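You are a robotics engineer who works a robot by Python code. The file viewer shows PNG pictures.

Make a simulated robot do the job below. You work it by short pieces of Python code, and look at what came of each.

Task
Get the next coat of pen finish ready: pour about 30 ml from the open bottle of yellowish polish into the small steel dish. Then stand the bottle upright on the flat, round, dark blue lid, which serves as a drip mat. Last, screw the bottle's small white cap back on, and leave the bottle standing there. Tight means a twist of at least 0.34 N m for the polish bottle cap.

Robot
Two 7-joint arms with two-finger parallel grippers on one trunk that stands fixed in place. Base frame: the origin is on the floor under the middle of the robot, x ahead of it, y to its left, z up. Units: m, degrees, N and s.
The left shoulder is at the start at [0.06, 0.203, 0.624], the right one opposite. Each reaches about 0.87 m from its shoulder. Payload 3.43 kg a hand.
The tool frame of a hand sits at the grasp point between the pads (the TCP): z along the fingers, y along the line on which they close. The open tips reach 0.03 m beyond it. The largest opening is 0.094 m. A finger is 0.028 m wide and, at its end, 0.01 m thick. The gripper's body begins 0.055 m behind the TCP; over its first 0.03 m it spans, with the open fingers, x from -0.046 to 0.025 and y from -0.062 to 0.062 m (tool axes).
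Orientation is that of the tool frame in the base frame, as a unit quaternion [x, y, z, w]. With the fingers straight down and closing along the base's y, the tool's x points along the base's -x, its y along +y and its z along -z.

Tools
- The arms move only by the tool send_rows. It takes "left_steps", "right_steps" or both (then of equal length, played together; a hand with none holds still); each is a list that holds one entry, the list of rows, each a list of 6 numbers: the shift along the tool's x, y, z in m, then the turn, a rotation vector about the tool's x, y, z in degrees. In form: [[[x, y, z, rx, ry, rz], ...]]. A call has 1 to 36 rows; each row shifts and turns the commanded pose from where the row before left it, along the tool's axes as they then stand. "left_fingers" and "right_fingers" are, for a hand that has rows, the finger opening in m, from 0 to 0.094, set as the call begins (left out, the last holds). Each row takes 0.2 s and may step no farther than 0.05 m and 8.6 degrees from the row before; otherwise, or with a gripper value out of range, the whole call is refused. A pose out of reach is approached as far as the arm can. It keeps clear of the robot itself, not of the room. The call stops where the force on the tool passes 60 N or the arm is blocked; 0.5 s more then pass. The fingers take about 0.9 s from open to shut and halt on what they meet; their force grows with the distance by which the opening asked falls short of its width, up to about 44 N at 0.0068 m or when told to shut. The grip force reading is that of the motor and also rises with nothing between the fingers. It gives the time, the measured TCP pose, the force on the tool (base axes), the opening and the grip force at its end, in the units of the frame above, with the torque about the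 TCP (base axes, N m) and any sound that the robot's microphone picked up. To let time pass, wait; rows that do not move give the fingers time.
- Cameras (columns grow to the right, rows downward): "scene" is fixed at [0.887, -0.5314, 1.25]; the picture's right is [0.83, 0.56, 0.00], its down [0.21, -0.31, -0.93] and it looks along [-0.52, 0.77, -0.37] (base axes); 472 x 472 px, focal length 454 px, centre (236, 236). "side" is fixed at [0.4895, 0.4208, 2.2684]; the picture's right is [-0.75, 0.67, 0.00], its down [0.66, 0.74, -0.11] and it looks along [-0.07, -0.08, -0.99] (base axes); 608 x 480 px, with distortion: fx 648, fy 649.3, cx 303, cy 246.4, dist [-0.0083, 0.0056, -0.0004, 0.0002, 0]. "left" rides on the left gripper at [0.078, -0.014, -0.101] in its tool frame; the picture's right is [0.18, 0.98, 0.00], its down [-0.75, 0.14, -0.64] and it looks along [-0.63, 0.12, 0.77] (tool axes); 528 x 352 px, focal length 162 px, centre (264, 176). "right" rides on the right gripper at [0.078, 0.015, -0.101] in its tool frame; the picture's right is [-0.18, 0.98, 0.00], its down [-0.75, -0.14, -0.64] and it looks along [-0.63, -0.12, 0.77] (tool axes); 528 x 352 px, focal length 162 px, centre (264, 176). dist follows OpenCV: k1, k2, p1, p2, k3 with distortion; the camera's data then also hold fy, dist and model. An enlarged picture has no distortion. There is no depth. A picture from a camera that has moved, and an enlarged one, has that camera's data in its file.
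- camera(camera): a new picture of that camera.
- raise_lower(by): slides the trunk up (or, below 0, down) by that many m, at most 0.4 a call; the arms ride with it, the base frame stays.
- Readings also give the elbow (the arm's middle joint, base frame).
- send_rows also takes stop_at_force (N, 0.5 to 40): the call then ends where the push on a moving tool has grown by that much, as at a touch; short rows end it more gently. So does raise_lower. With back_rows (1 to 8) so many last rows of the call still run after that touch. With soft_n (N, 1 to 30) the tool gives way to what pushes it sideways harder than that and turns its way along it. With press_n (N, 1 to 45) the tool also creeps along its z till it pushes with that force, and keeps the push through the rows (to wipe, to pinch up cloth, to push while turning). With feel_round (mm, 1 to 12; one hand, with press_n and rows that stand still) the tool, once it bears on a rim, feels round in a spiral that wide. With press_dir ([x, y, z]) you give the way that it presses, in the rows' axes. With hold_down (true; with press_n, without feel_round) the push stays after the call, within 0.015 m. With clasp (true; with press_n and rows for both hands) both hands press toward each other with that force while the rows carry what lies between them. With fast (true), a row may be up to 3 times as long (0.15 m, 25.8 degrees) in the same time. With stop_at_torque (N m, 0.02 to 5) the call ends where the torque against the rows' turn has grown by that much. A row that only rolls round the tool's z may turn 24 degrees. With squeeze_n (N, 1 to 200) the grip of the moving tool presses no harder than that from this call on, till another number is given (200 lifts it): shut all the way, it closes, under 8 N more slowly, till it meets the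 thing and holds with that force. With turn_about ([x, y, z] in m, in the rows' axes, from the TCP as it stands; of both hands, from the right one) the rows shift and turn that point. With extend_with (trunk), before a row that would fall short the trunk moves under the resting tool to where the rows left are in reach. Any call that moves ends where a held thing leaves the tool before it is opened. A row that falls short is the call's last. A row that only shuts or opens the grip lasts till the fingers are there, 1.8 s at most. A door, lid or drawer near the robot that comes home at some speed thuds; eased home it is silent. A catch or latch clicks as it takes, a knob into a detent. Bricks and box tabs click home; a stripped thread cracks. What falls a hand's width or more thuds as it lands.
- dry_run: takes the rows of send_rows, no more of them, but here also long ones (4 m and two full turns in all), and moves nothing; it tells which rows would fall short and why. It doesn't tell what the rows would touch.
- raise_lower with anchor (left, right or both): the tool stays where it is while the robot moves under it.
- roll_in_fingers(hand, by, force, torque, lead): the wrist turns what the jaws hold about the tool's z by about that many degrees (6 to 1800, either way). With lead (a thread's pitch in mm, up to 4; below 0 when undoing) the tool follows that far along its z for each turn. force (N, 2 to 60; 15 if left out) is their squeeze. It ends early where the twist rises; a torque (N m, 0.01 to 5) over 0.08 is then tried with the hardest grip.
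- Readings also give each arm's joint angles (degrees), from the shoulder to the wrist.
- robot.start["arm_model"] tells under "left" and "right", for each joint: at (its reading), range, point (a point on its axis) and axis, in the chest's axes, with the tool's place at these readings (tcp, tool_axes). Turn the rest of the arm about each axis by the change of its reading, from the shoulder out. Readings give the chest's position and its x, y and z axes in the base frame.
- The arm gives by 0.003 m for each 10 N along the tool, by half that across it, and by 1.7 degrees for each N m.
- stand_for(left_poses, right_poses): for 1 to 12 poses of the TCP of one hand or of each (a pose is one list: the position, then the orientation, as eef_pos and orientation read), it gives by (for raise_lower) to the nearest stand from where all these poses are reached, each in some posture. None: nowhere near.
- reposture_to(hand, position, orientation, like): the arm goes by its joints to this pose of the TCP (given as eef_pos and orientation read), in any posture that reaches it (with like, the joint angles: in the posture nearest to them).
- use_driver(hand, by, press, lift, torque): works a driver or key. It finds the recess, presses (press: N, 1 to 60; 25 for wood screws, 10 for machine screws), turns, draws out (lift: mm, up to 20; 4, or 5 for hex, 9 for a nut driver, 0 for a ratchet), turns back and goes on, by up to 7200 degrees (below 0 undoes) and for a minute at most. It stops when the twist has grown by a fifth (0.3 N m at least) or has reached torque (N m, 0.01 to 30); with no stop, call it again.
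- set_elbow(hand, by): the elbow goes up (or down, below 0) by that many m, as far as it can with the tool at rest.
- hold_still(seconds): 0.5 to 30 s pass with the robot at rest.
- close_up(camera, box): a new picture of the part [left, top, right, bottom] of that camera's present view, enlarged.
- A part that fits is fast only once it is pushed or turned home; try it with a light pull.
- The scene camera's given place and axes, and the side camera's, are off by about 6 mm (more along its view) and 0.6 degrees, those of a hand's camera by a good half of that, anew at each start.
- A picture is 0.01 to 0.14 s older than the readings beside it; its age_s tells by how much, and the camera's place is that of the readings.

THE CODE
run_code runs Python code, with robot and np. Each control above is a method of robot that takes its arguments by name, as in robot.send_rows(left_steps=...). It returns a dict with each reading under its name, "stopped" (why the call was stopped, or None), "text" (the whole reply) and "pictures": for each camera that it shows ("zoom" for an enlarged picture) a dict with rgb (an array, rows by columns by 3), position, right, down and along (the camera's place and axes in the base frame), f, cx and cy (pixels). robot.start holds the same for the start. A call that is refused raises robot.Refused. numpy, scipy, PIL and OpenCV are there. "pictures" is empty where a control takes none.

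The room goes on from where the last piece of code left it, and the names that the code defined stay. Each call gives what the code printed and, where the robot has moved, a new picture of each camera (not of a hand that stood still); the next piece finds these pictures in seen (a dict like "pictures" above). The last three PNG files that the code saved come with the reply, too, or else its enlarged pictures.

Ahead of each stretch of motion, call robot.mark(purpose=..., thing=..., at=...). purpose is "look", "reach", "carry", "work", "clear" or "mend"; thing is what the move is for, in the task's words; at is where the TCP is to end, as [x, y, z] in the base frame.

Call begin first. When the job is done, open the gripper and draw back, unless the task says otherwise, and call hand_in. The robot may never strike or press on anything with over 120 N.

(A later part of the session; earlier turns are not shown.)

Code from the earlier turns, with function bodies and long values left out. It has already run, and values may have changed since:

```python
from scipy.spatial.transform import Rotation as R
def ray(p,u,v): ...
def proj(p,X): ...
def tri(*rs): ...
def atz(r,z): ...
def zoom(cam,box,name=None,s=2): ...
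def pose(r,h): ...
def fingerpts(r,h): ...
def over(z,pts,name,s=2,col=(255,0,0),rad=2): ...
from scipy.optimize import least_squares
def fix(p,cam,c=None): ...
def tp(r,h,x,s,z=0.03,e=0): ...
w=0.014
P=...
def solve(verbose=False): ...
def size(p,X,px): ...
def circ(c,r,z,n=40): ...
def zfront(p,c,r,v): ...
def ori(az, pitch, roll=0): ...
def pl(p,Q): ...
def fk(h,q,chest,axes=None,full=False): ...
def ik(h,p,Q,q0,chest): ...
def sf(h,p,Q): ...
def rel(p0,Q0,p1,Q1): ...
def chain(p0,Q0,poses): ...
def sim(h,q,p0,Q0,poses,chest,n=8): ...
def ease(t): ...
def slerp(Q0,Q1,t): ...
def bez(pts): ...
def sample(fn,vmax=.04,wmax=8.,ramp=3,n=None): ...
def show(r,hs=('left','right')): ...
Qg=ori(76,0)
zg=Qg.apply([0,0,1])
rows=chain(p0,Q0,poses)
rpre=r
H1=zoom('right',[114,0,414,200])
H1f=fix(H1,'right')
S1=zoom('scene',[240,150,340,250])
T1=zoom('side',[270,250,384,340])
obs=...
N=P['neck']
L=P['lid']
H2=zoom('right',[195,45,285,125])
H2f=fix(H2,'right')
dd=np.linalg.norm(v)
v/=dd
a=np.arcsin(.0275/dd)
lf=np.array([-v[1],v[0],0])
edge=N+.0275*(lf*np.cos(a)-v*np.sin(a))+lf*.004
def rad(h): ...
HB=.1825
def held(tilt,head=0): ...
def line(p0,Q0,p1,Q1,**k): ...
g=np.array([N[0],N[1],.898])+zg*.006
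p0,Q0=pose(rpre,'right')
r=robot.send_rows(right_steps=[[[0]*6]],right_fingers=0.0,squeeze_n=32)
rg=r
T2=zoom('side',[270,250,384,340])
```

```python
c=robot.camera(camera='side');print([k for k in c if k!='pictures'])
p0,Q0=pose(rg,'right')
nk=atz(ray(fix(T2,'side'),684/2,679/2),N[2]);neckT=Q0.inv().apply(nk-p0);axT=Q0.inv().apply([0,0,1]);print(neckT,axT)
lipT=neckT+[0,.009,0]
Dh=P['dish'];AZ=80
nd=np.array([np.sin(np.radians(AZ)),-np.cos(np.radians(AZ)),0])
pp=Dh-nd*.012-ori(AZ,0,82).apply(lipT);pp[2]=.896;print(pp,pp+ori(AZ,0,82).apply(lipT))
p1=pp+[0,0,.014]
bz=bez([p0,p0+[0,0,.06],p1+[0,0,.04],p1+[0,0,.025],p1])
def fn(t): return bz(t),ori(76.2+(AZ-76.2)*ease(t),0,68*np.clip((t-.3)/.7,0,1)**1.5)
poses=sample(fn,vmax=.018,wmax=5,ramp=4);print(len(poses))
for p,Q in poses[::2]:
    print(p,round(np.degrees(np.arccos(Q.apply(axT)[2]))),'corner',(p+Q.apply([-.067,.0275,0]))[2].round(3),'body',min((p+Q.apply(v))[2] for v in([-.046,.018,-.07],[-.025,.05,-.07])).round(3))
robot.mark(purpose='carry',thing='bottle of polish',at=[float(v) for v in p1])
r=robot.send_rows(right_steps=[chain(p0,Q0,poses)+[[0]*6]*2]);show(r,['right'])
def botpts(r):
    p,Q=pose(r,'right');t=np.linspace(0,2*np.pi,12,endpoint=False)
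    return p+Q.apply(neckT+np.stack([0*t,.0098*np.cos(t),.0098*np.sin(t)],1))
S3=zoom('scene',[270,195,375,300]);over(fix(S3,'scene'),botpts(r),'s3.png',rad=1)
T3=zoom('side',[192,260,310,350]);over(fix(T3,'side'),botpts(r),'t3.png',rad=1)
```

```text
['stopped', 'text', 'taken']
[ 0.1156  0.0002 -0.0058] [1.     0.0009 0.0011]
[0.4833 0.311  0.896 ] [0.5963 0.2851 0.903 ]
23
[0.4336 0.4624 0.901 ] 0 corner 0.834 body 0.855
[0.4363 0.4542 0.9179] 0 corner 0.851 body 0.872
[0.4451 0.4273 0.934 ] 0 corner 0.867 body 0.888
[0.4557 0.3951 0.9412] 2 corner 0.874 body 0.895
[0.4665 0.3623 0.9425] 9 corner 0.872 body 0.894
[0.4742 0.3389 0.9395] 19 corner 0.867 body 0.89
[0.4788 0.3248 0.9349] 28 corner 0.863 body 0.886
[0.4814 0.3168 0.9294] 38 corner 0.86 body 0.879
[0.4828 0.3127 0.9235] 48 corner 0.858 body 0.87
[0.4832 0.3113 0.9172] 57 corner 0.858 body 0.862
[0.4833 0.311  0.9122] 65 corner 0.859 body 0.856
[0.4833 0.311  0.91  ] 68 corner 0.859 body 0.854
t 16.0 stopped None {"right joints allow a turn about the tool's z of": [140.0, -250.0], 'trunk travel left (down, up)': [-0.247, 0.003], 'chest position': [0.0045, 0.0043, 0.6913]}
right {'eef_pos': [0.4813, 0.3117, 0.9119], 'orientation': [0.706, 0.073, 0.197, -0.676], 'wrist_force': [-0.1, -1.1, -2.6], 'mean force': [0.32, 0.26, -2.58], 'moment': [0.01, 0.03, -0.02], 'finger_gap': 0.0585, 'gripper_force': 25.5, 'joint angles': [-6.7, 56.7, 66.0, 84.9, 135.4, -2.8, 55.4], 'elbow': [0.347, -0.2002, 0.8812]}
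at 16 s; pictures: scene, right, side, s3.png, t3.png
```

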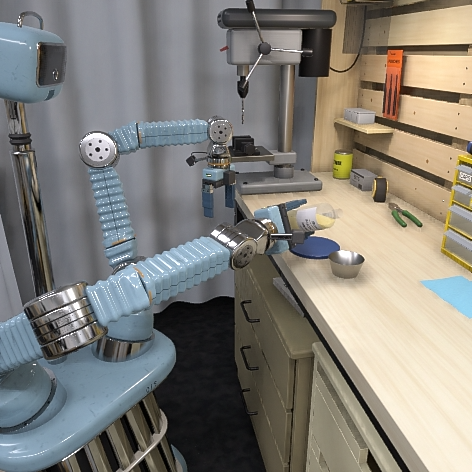

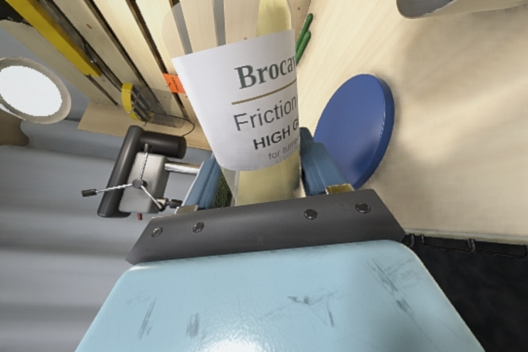

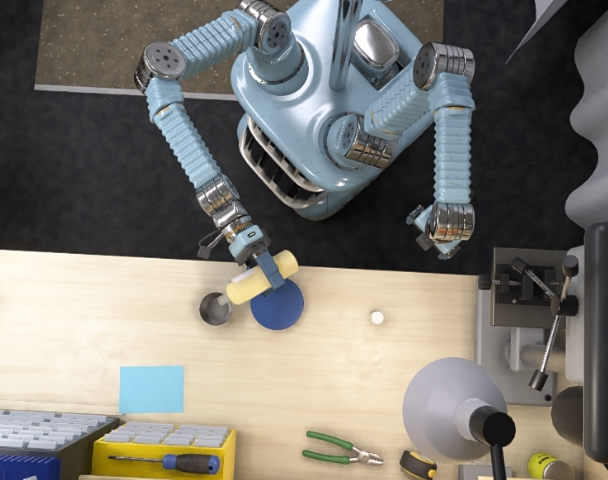

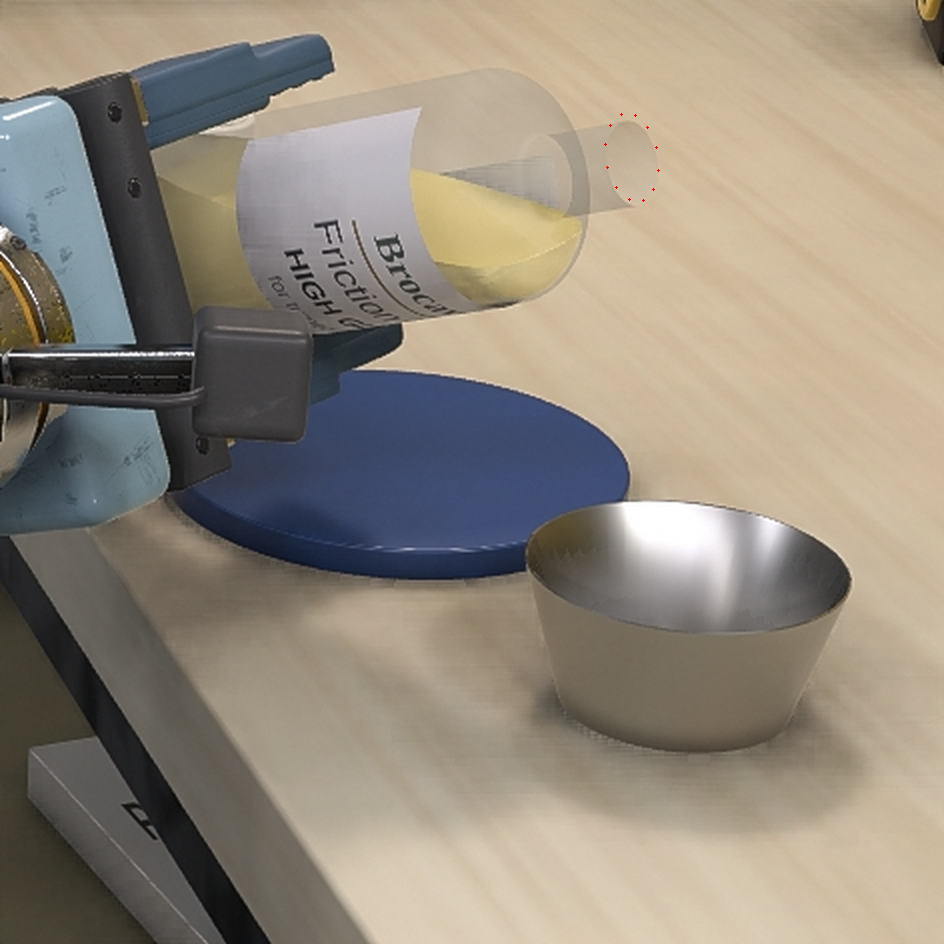

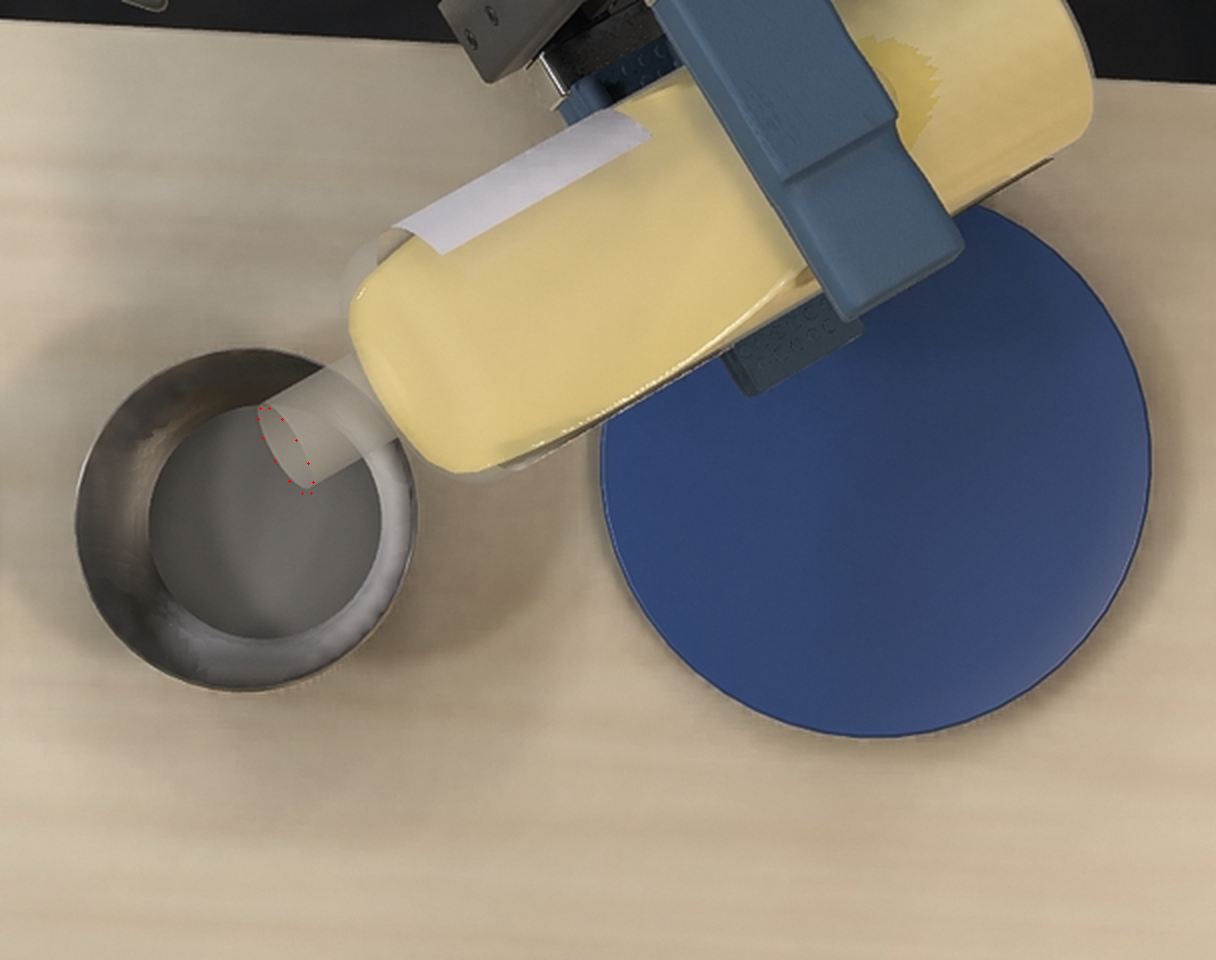

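```python
ZB=.8312;R0=.025;R1=.0352;HD=Dh[2]-ZB
def vol(h):
    rr=R0+(R1-R0)*h/HD;return np.pi*h*(R0**2+R0*rr+rr**2)/3*1e6
def yel(im):
    im=im.astype(float);return (im[...,1]-im[...,2])/(im[...,1]+20)
from scipy.ndimage import map_coordinates
def dish_top(save=None):
    z=zoom('side',[165,269,266,349],save);q=fix(z,'side');Y=yel(z['rgb'])*(z['rgb'][...,1]>70)
    c=np.array([Dh[0],Dh[1],ZB+.01]);u=proj(q,c);sc=q['f']/((c-q['position'])@q['along'])
    pts=[];rr=np.arange(.015,.035,.0001)*sc
    for a in np.radians(np.arange(40,275,5)):
        xs,ys=u[0]+rr*np.cos(a),u[1]+rr*np.sin(a);v=map_coordinates(Y,[ys-.5,xs-.5],order=1)
        if v[:20].mean()<.25: continue
        k=np.argmax(v<v[:20].mean()*.62)
        if k: pts.append((xs[k],ys[k]))
    if len(pts)<15: return 0.,0.
    pts=np.array(pts);s=least_squares(lambda x:np.hypot(*(pts-x[:2]).T)-x[2],[*u,.028*sc],loss='cauchy',f_scale=.5)
    rd=s.x[2]/sc;return round(vol((rd-R0)/(R1-R0)*HD),1),round(rd,5)
def tilt(r): return np.degrees(np.arccos(pose(r,'right')[1].apply(axT)[2]))
def dish_scene(name):
    z=zoom('scene',[300,210,379,289]);q=fix(z,'scene');pts=[]
    for V in (10,20,30,40):
        hs=np.linspace(0,HD,300);h=np.interp(V,vol(hs),hs);c=circ(Dh,R0+(R1-R0)*h/HD,ZB+h,72);pts+=list(c[16:29:3])
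    over(q,pts,name,rad=1);return z
print(dish_top(),tilt(r))
pp=Dh-nd*.008-ori(AZ,0,82).apply(lipT);pp[2]=.896
p0,Q0=pose(r,'right')
robot.mark(purpose='work',thing='pour polish into the steel dish',at=[float(v) for v in pp])
ts=np.cumsum([.5,1,1.3,1.4,1.4,1.3,1.2,1,.9,.7,.6,.5,.4,.3,.2]);ts/=ts[-1]
poses=[(p0+(pp-p0)*min(1,t/.85),slerp(Q0,ori(AZ,0,81),t)) for t in ts]
r=robot.send_rows(right_steps=[chain(p0,Q0,poses)]);show(r,['right'])
print(tilt(r),dish_top('t4.png'));S4=dish_scene('s4.png')
```

```text
(0.0, 0.0) 67.90073128816839
t 19.3 stopped None {"right joints allow a turn about the tool's z of": [130.0, -270.0], 'trunk travel left (down, up)': [-0.247, 0.003], 'chest position': [0.0045, 0.0042, 0.6913]}
right {'eef_pos': [0.4887, 0.3104, 0.895], 'orientation': [0.705, -0.005, 0.119, -0.699], 'wrist_force': [-0.2, 0.0, -3.3], 'moment': [0.02, 0.02, -0.01], 'finger_gap': 0.0585, 'gripper_force': 26.3, 'joint angles': [-5.3, 59.0, 66.5, 85.8, 140.0, -1.2, 61.0], 'elbow': [0.3574, -0.2014, 0.8664]}
80.79452942024803 (0.0, 0.0)
at 20 s; pictures: scene, right, side, t4.png, s4.png
```

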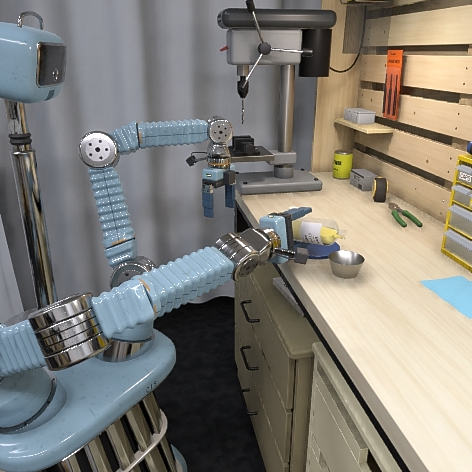

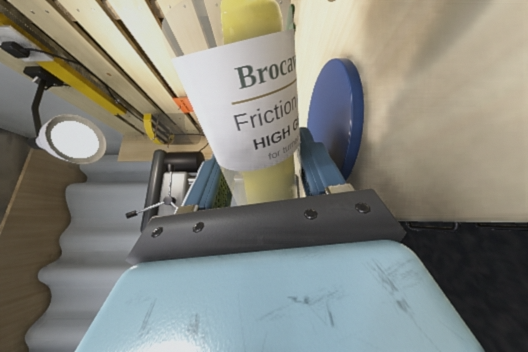

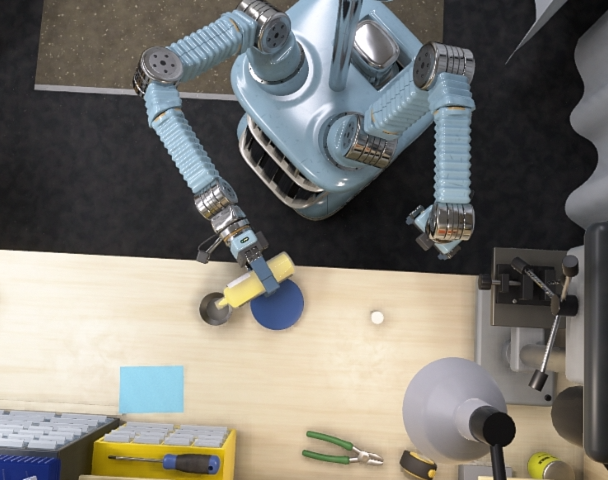

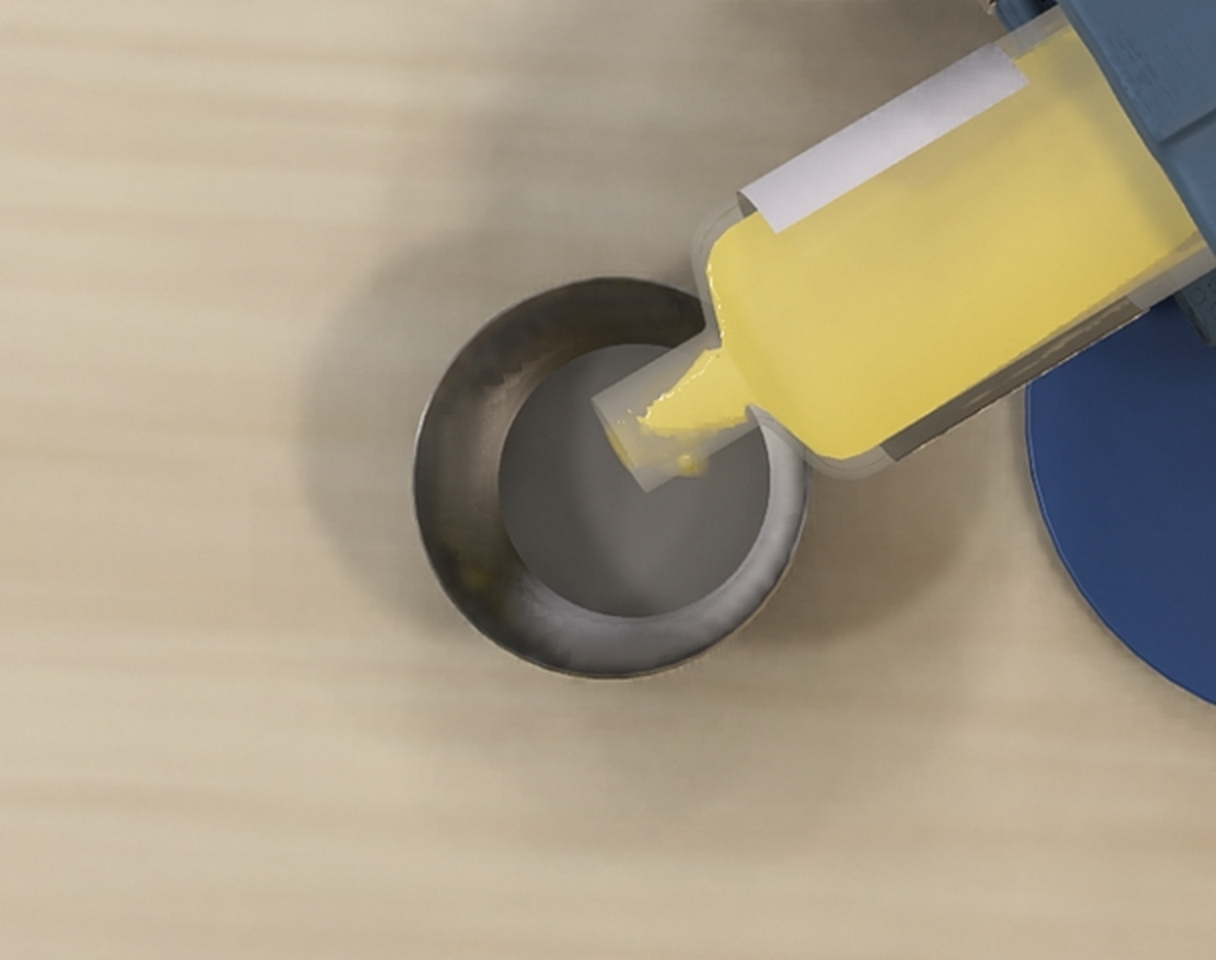

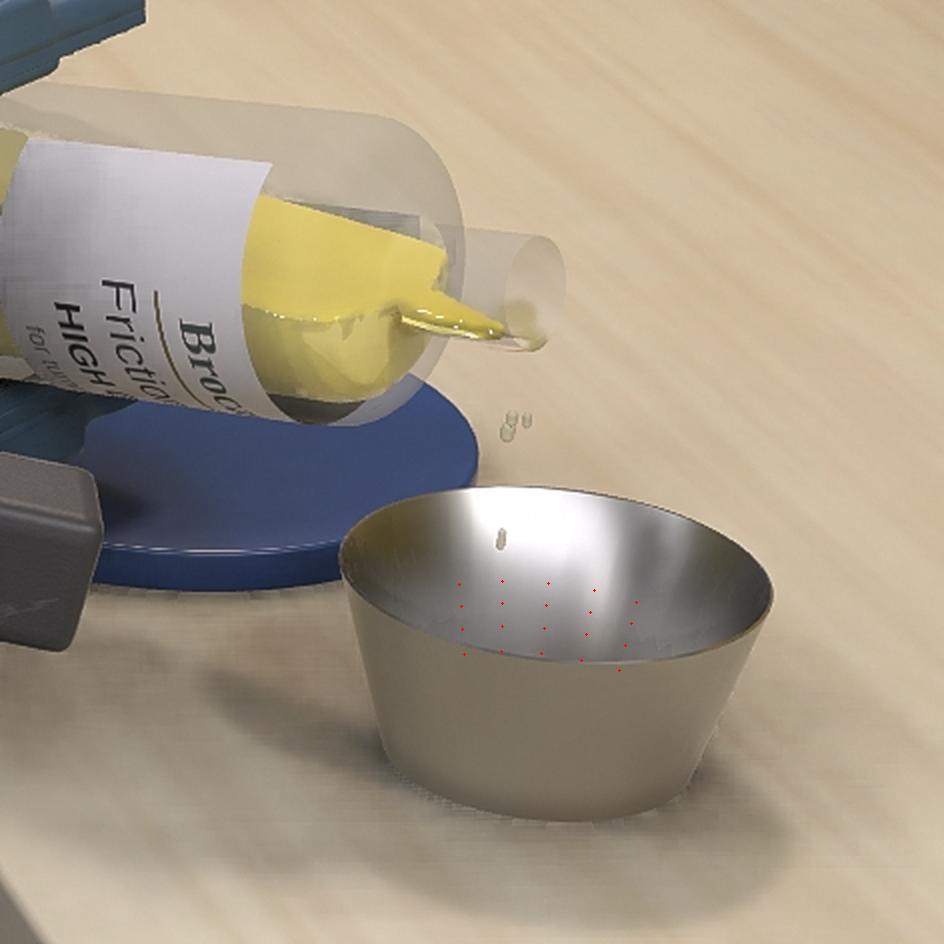

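```python
r=robot.send_rows(right_steps=[[[0,0,0,0,0,.5]]*4]);print(r['time_s'],tilt(r),dish_top())
for i in range(3):
    r=robot.hold_still(seconds=0.6);v=dish_top();print(r['time_s'],tilt(r),v)
    if v[0]>20: break
print(dish_top('t4.png'));S4=dish_scene('s4.png')
```

```text
20.7 83.07602440873104 (0.0, 0.0)
21.7 83.07602440873104 (np.float64(76.6), np.float64(0.03374))
(np.float64(23.5), np.float64(0.02828))
at 23 s; pictures: scene, side, t4.png, s4.png
```

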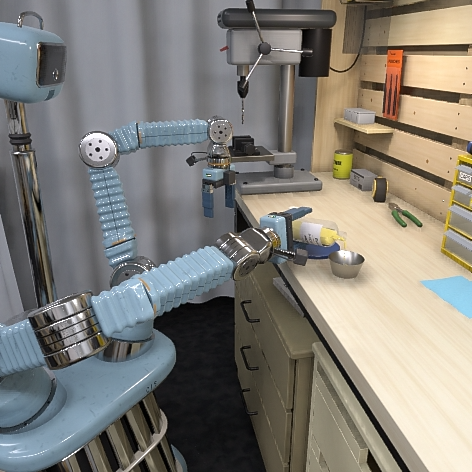

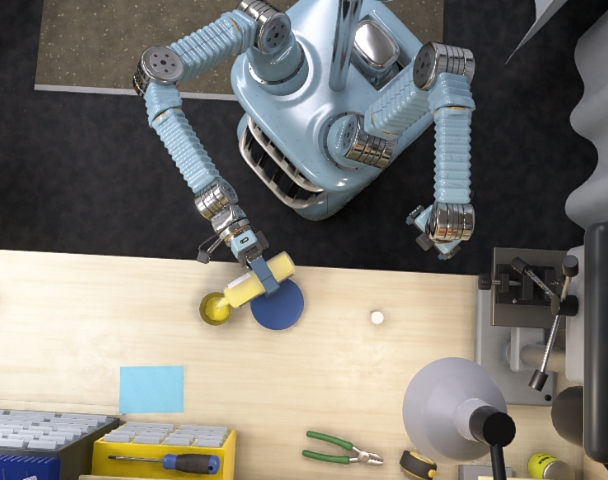

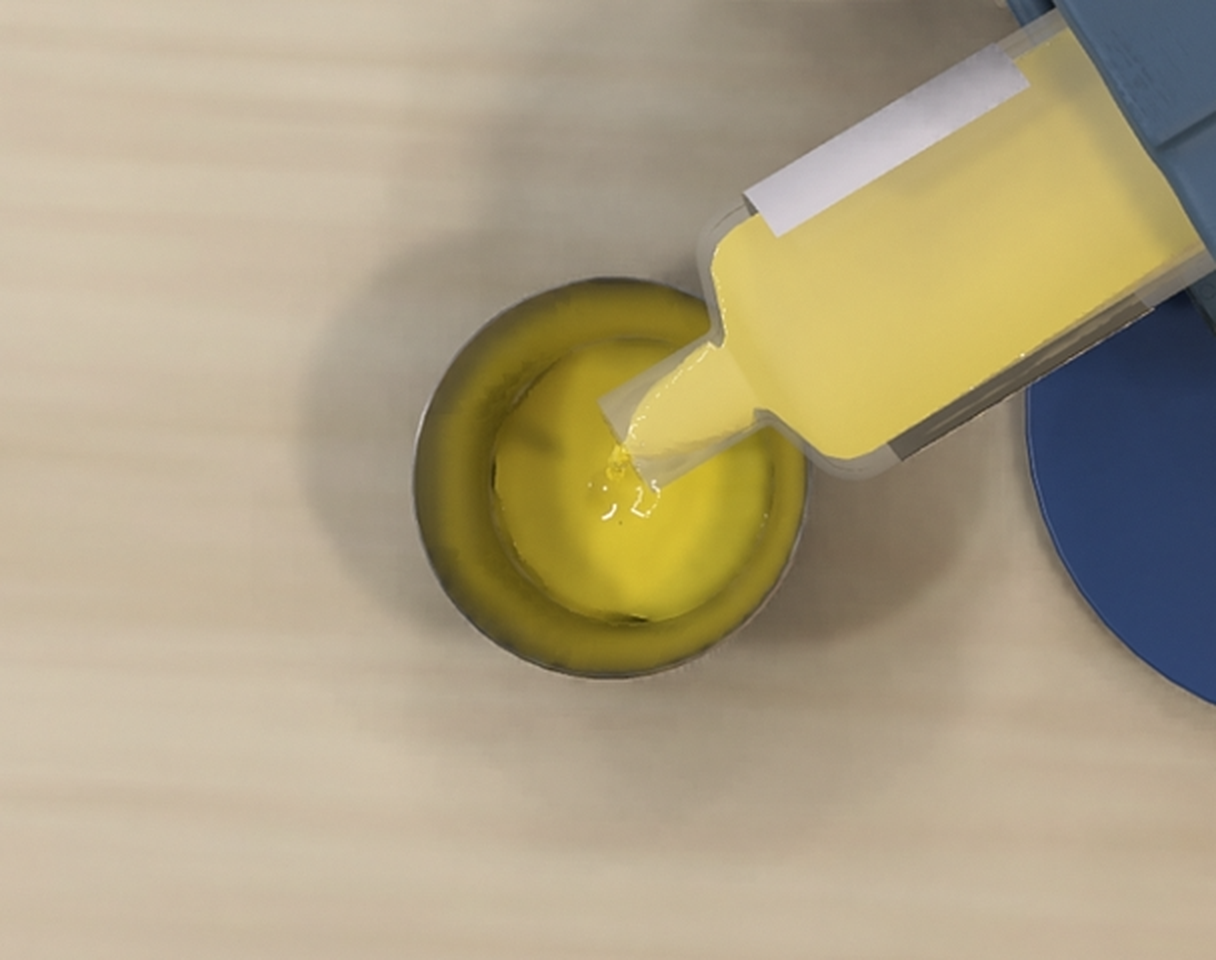

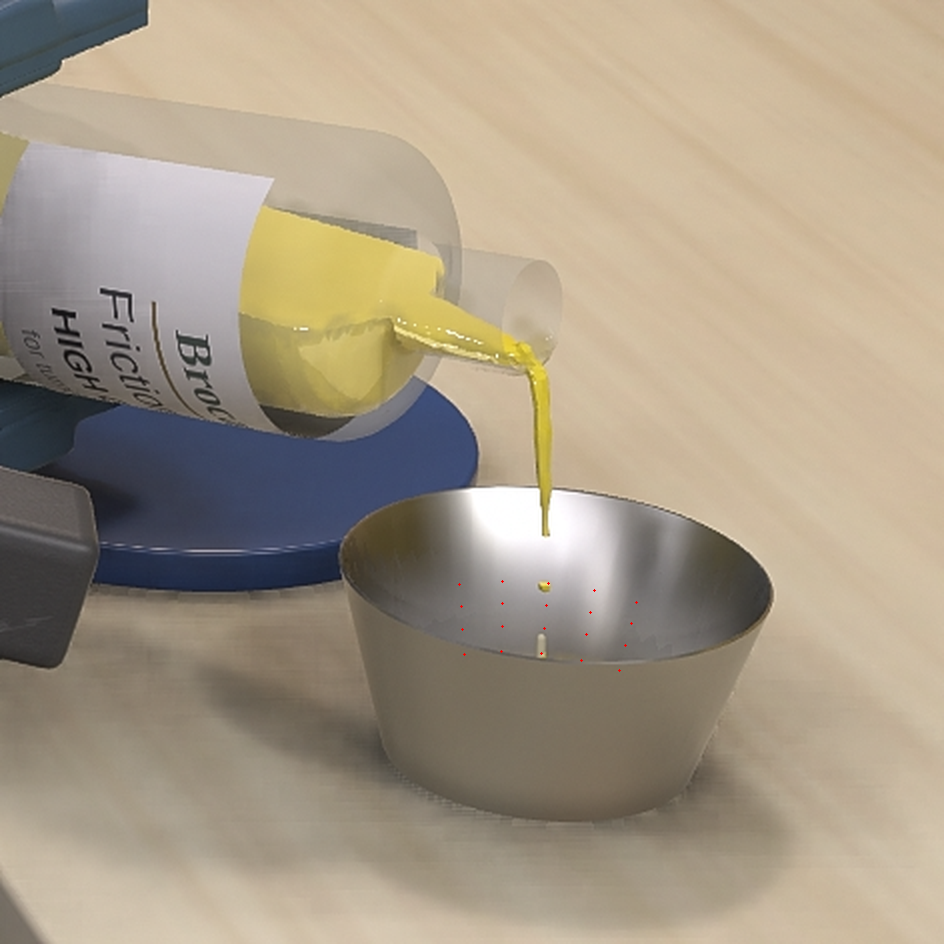

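```python
def wall_profile(z,angs=(85,92,100,107,135,142)):
    q=fix(z,'scene');Y=yel(z['rgb']);hs=np.arange(.004,.026,.0002);out=[]
    for a in np.radians(angs):
        rr=R0+(R1-R0)*hs/HD;u=proj(q,np.stack([Dh[0]+rr*np.cos(a),Dh[1]+rr*np.sin(a),ZB+hs],1))
        out.append(map_coordinates(Y,[u[:,1]-.5,u[:,0]-.5],order=1))
    return hs,np.array(out)
r=robot.send_rows(right_steps=[[[0,0,0,0,0,.04]]*15]);print(r['time_s'],tilt(r))
T5=zoom('side',[165,269,266,349],'t4.png');S4=dish_scene('s4.png')
hs,pr=wall_profile(S4);print(np.c_[vol(hs),np.median(pr,0)][:70:3].round(2).tolist())
```

```text
30.5 83.8781741150923
[[8.25, 0.14], [9.56, 0.23], [10.89, 0.39], [12.23, 0.53], [13.6, 0.61], [14.98, 0.61], [16.38, 0.6], [17.8, 0.62], [19.24, 0.6], [20.7, 0.44], [22.18, 0.13], [23.68, 0.03], [25.2, 0.02], [26.74, 0.02], [28.3, 0.02], [29.88, 0.02], [31.48, 0.02], [33.11, 0.01], [34.75, 0.02], [36.41, 0.01], [38.1, 0.02], [39.8, 0.02], [41.53, 0.01], [43.28, 0.01]]
at 32 s; pictures: scene, side, t4.png, s4.png
```

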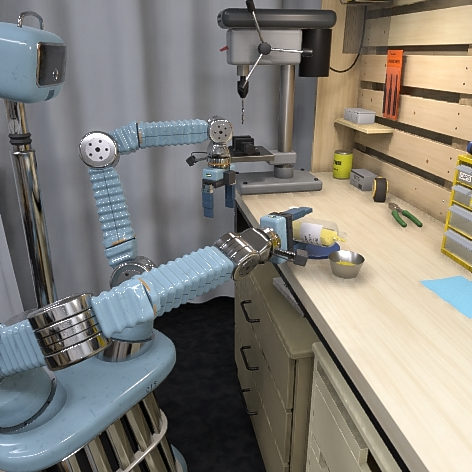

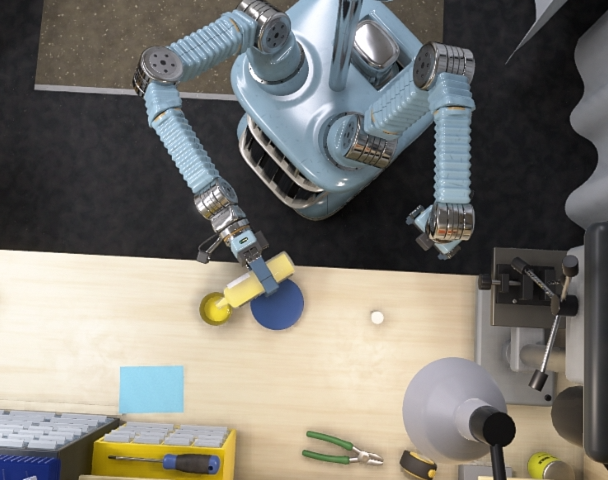

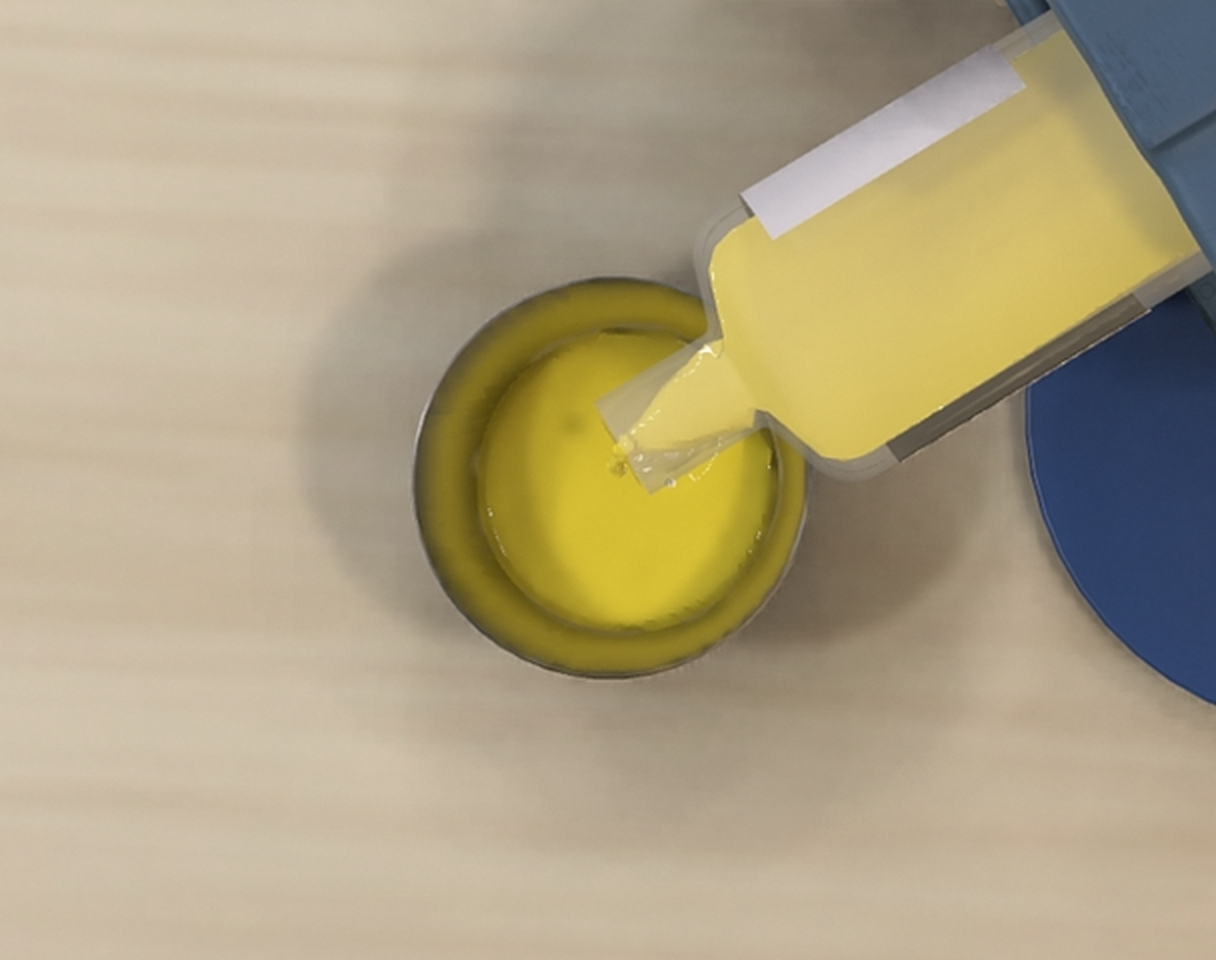

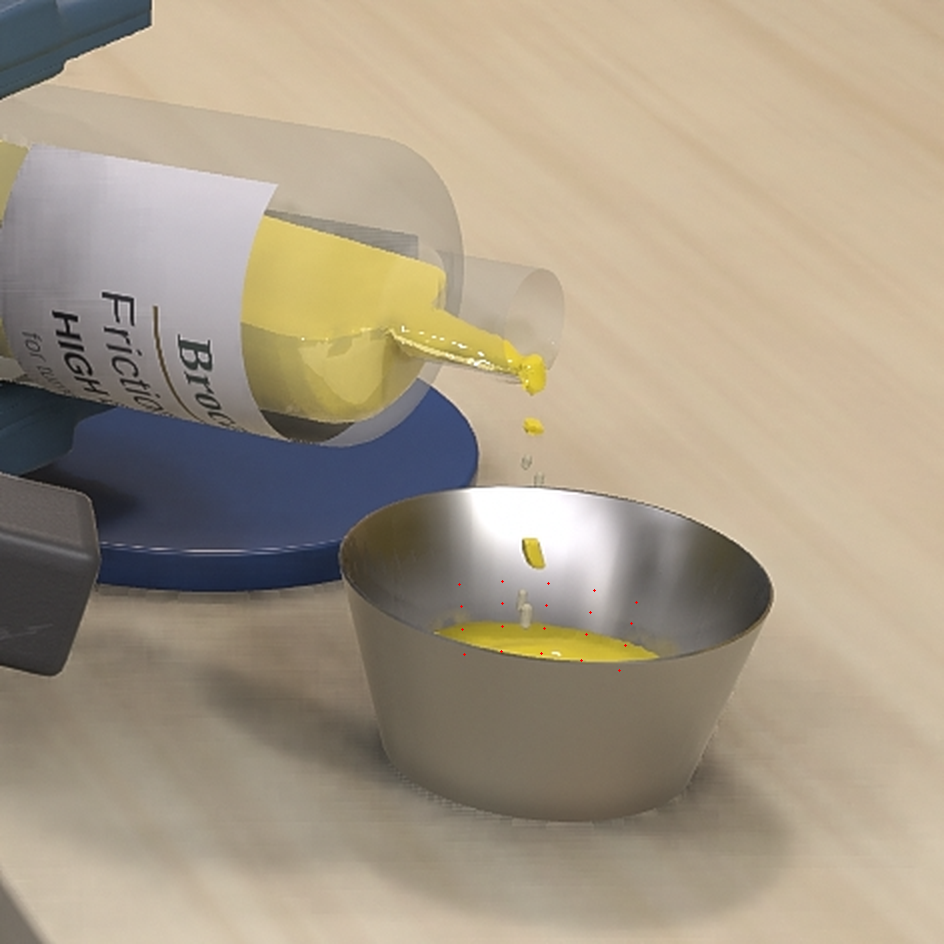

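```python
def level(z):
    hs,pr=wall_profile(z);m=np.median(pr,0);k=np.where(m>.33)[0].max()
    return float(vol(np.interp(.33,[m[k+1],m[k]],[hs[k+1],hs[k]])))
log=[]
for i in range(24):
    v=level(zoom('scene',[300,210,379,289]));log.append(round(v,1))
    if v>=30.0: break
    if i%4==3 and v<28.8: r=robot.send_rows(right_steps=[[[0,0,0,0,0,.1]]*2])
print(log)
p0,Q0=pose(r,'right')
poses=[(p0+np.array([0,0,.008])*t,Q0*R.from_euler('z',-11*t,degrees=True)) for t in (.15,.4,.65,.85,1)]
r=robot.send_rows(right_steps=[chain(p0,Q0,poses)+[[0]*6]]);show(r,['right']);print(tilt(r))
T5=zoom('side',[165,269,266,349],'t4.png');S4=dish_scene('s4.png');print(level(S4))
```

```text
[25.7, 25.8, 25.8, 25.8, 27.6, 27.8, 27.8, 27.9, 28.3, 28.8, 28.9, 29.4, 29.5, 31.1]
t 42.4 stopped None {"right joints allow a turn about the tool's z of": [140.0, -260.0], 'trunk travel left (down, up)': [-0.247, 0.003], 'chest position': [0.0045, 0.0042, 0.6913]}
right {'eef_pos': [0.488, 0.3131, 0.9024], 'orientation': [0.704, 0.042, 0.165, -0.69], 'wrist_force': [-0.6, -1.0, -2.4], 'moment': [0.01, 0.0, -0.02], 'finger_gap': 0.0585, 'gripper_force': 26.3, 'joint angles': [-5.4, 59.0, 67.6, 84.8, 135.9, -2.9, 57.6], 'elbow': [0.3589, -0.2045, 0.8689]}
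73.1871209805975
34.37864924656531
at 43 s; pictures: scene, right, side, t4.png, s4.png
```

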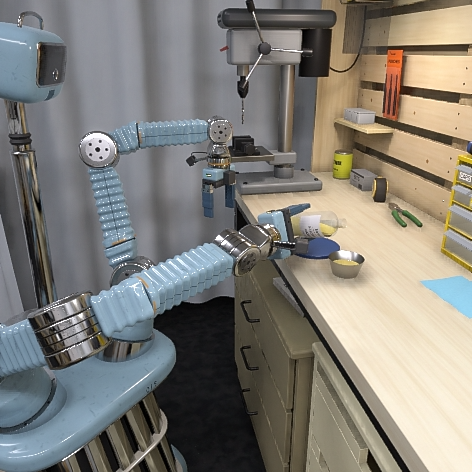

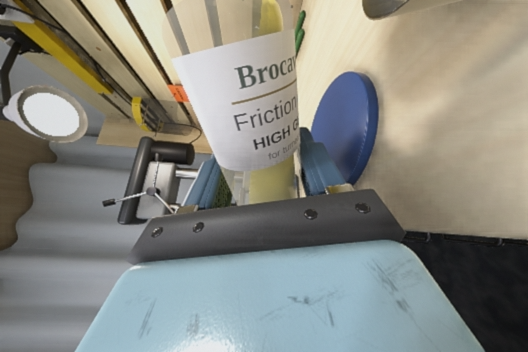

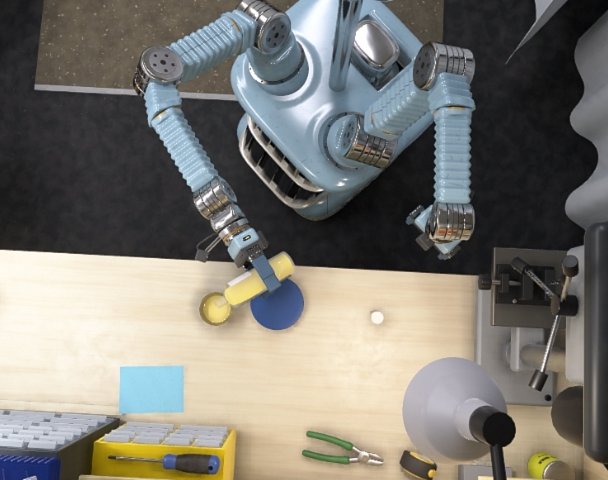

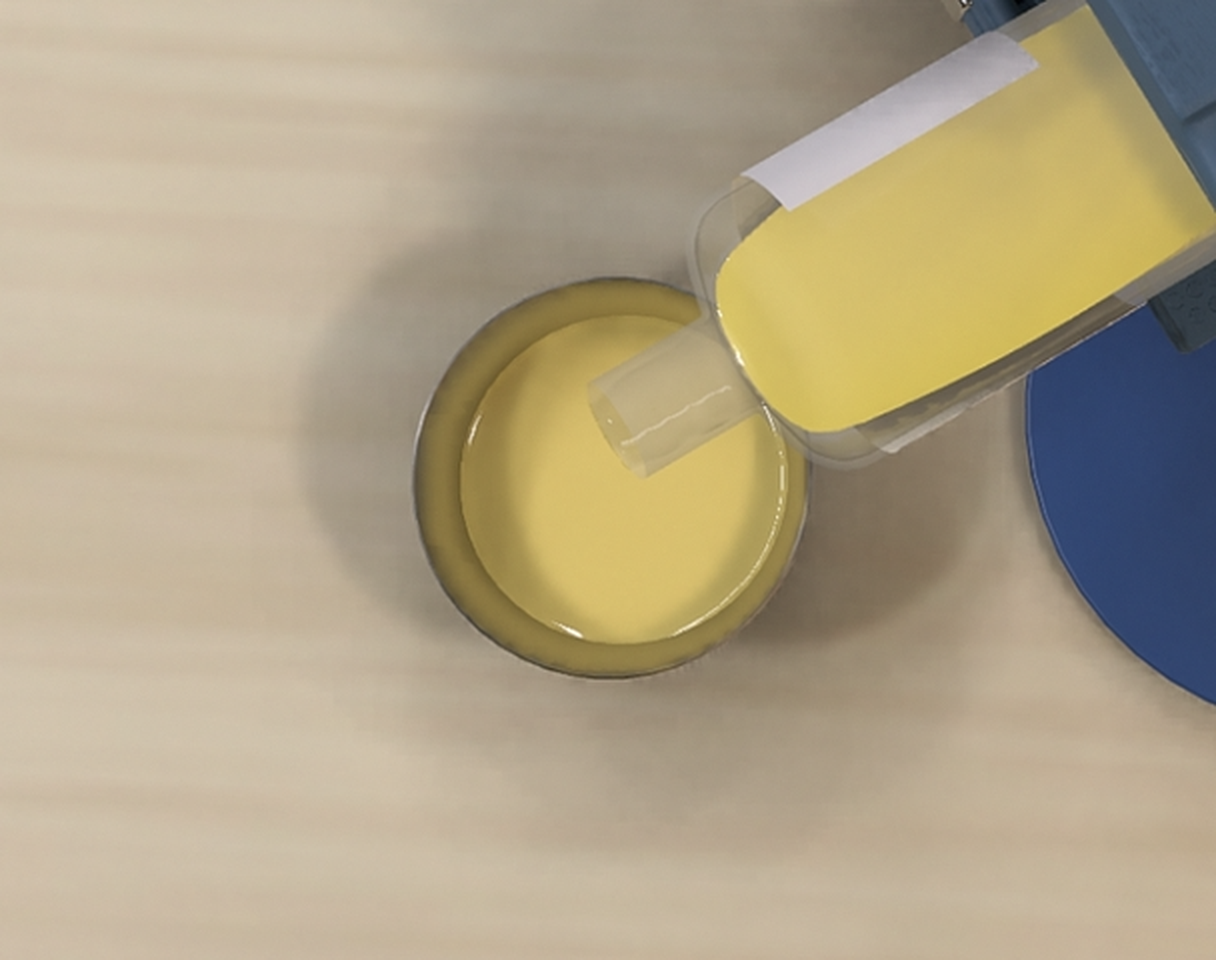

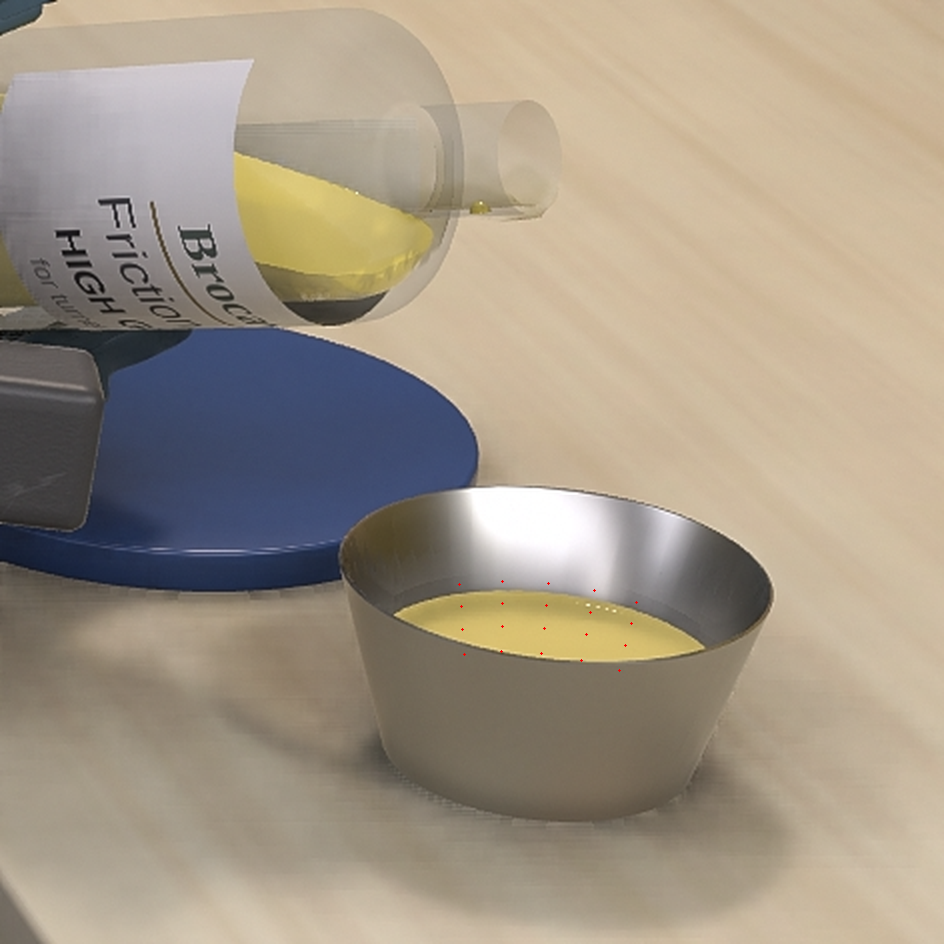

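```python
p0,Q0=pose(r,'right')
Qs=ori(88,0);a=Qs.apply(axT);Qs=R.from_rotvec(np.cross(a,[0,0,1]))*Qs
ps=np.array([L[0],L[1],N[2]+.007])-Qs.apply(neckT);print(ps)
p1=ps+[0,0,.005]
bz=bez([p0,p0+[0,0,.03],p1+[0,0,.035],p1+[0,0,.015],p1])
poses=sample(lambda t:(bz(t),slerp(Q0,Qs,1-(1-min(1,t/.8))**1.4)),vmax=.012,wmax=6.5,ramp=3);print(len(poses))
print(min(min((p+Q.apply(v))[2] for v in([-.067,.0275,0],[-.046,.018,-.07],[-.025,.05,-.07])) for p,Q in poses[:-3]))
robot.mark(purpose='carry',thing='bottle of polish onto the blue lid',at=[float(v) for v in ps])
r=robot.send_rows(right_steps=[chain(p0,Q0,poses)]);show(r,['right'])
p0,Q0=pose(r,'right')
dn=Q0.inv().apply([0,0,-.001])
r=robot.send_rows(right_steps=[[list(map(float,dn))+[0,0,0]]*10],stop_at_force=3.0);show(r,['right']);print(r['text'][:300])
rs=r
S5=zoom('scene',[265,165,365,265],'s5.png');T5=zoom('side',[225,260,326,340],'t5.png')
```

```text
[0.5025 0.3667 0.9042]
15
0.8481705689625312
t 46.4 stopped None {"right joints allow a turn about the tool's z of": [220.0, -150.0], 'trunk travel left (down, up)': [-0.247, 0.003], 'chest position': [0.0047, 0.0052, 0.693]}
right {'eef_pos': [0.5031, 0.3655, 0.9095], 'orientation': [0.508, 0.489, 0.51, -0.493], 'wrist_force': [-0.2, -0.9, -2.1], 'moment': [0.0, 0.02, 0.0], 'finger_gap': 0.0585, 'gripper_force': 25.4, 'joint angles': [-13.2, 84.1, 96.3, 63.5, 113.1, -29.4, -22.7], 'elbow': [0.3875, -0.1074, 0.7706]}
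t 48.3 stopped stopped in row 7 (right hand): the force on the tool changed by as much as was asked; the commanded pose now lies on the row's line, as far along as the tool got {"right joints allow a turn about the tool's z of": [220.0, -150.0], 'trunk travel left (down, up)': [-0.247, 0.003], 'chest position': [0.0046, 0.0051, 0.693]}
right {'eef_pos': [0.5021, 0.3658, 0.904], 'orientation': [0.509, 0.49, 0.51, -0.492], 'wrist_force': [-0.8, -0.6, 0.3], 'moment': [-0.05, 0.02, -0.02], 'finger_gap': 0.0585, 'gripper_force': 25.6, 'joint angles': [-12.9, 84.4, 96.0, 64.0, 112.9, -29.1, -22.6], 'elbow': [0.3864, -0.1101, 0.7649]}
time_s: 48.3
left_eef_pos: [0.1511, 0.4752, 0.8493]
left_orientation: [0.0, 1.0, 0.0, 0.0]
left_wrist_force: [-0.8, 0.3, -0.1]
left_moment: [0.05, 0.01, -0.02]
left_finger_gap: 0.0941
left_gripper_force: 0.0
left_joint angles: [34.2, -31.9, -8.9, 105.0, -19.4, 92.0, -45.6]
left_elbow: [-0.0719, 0.23
at 48 s; pictures: scene, right, side, s5.png, t5.png
```

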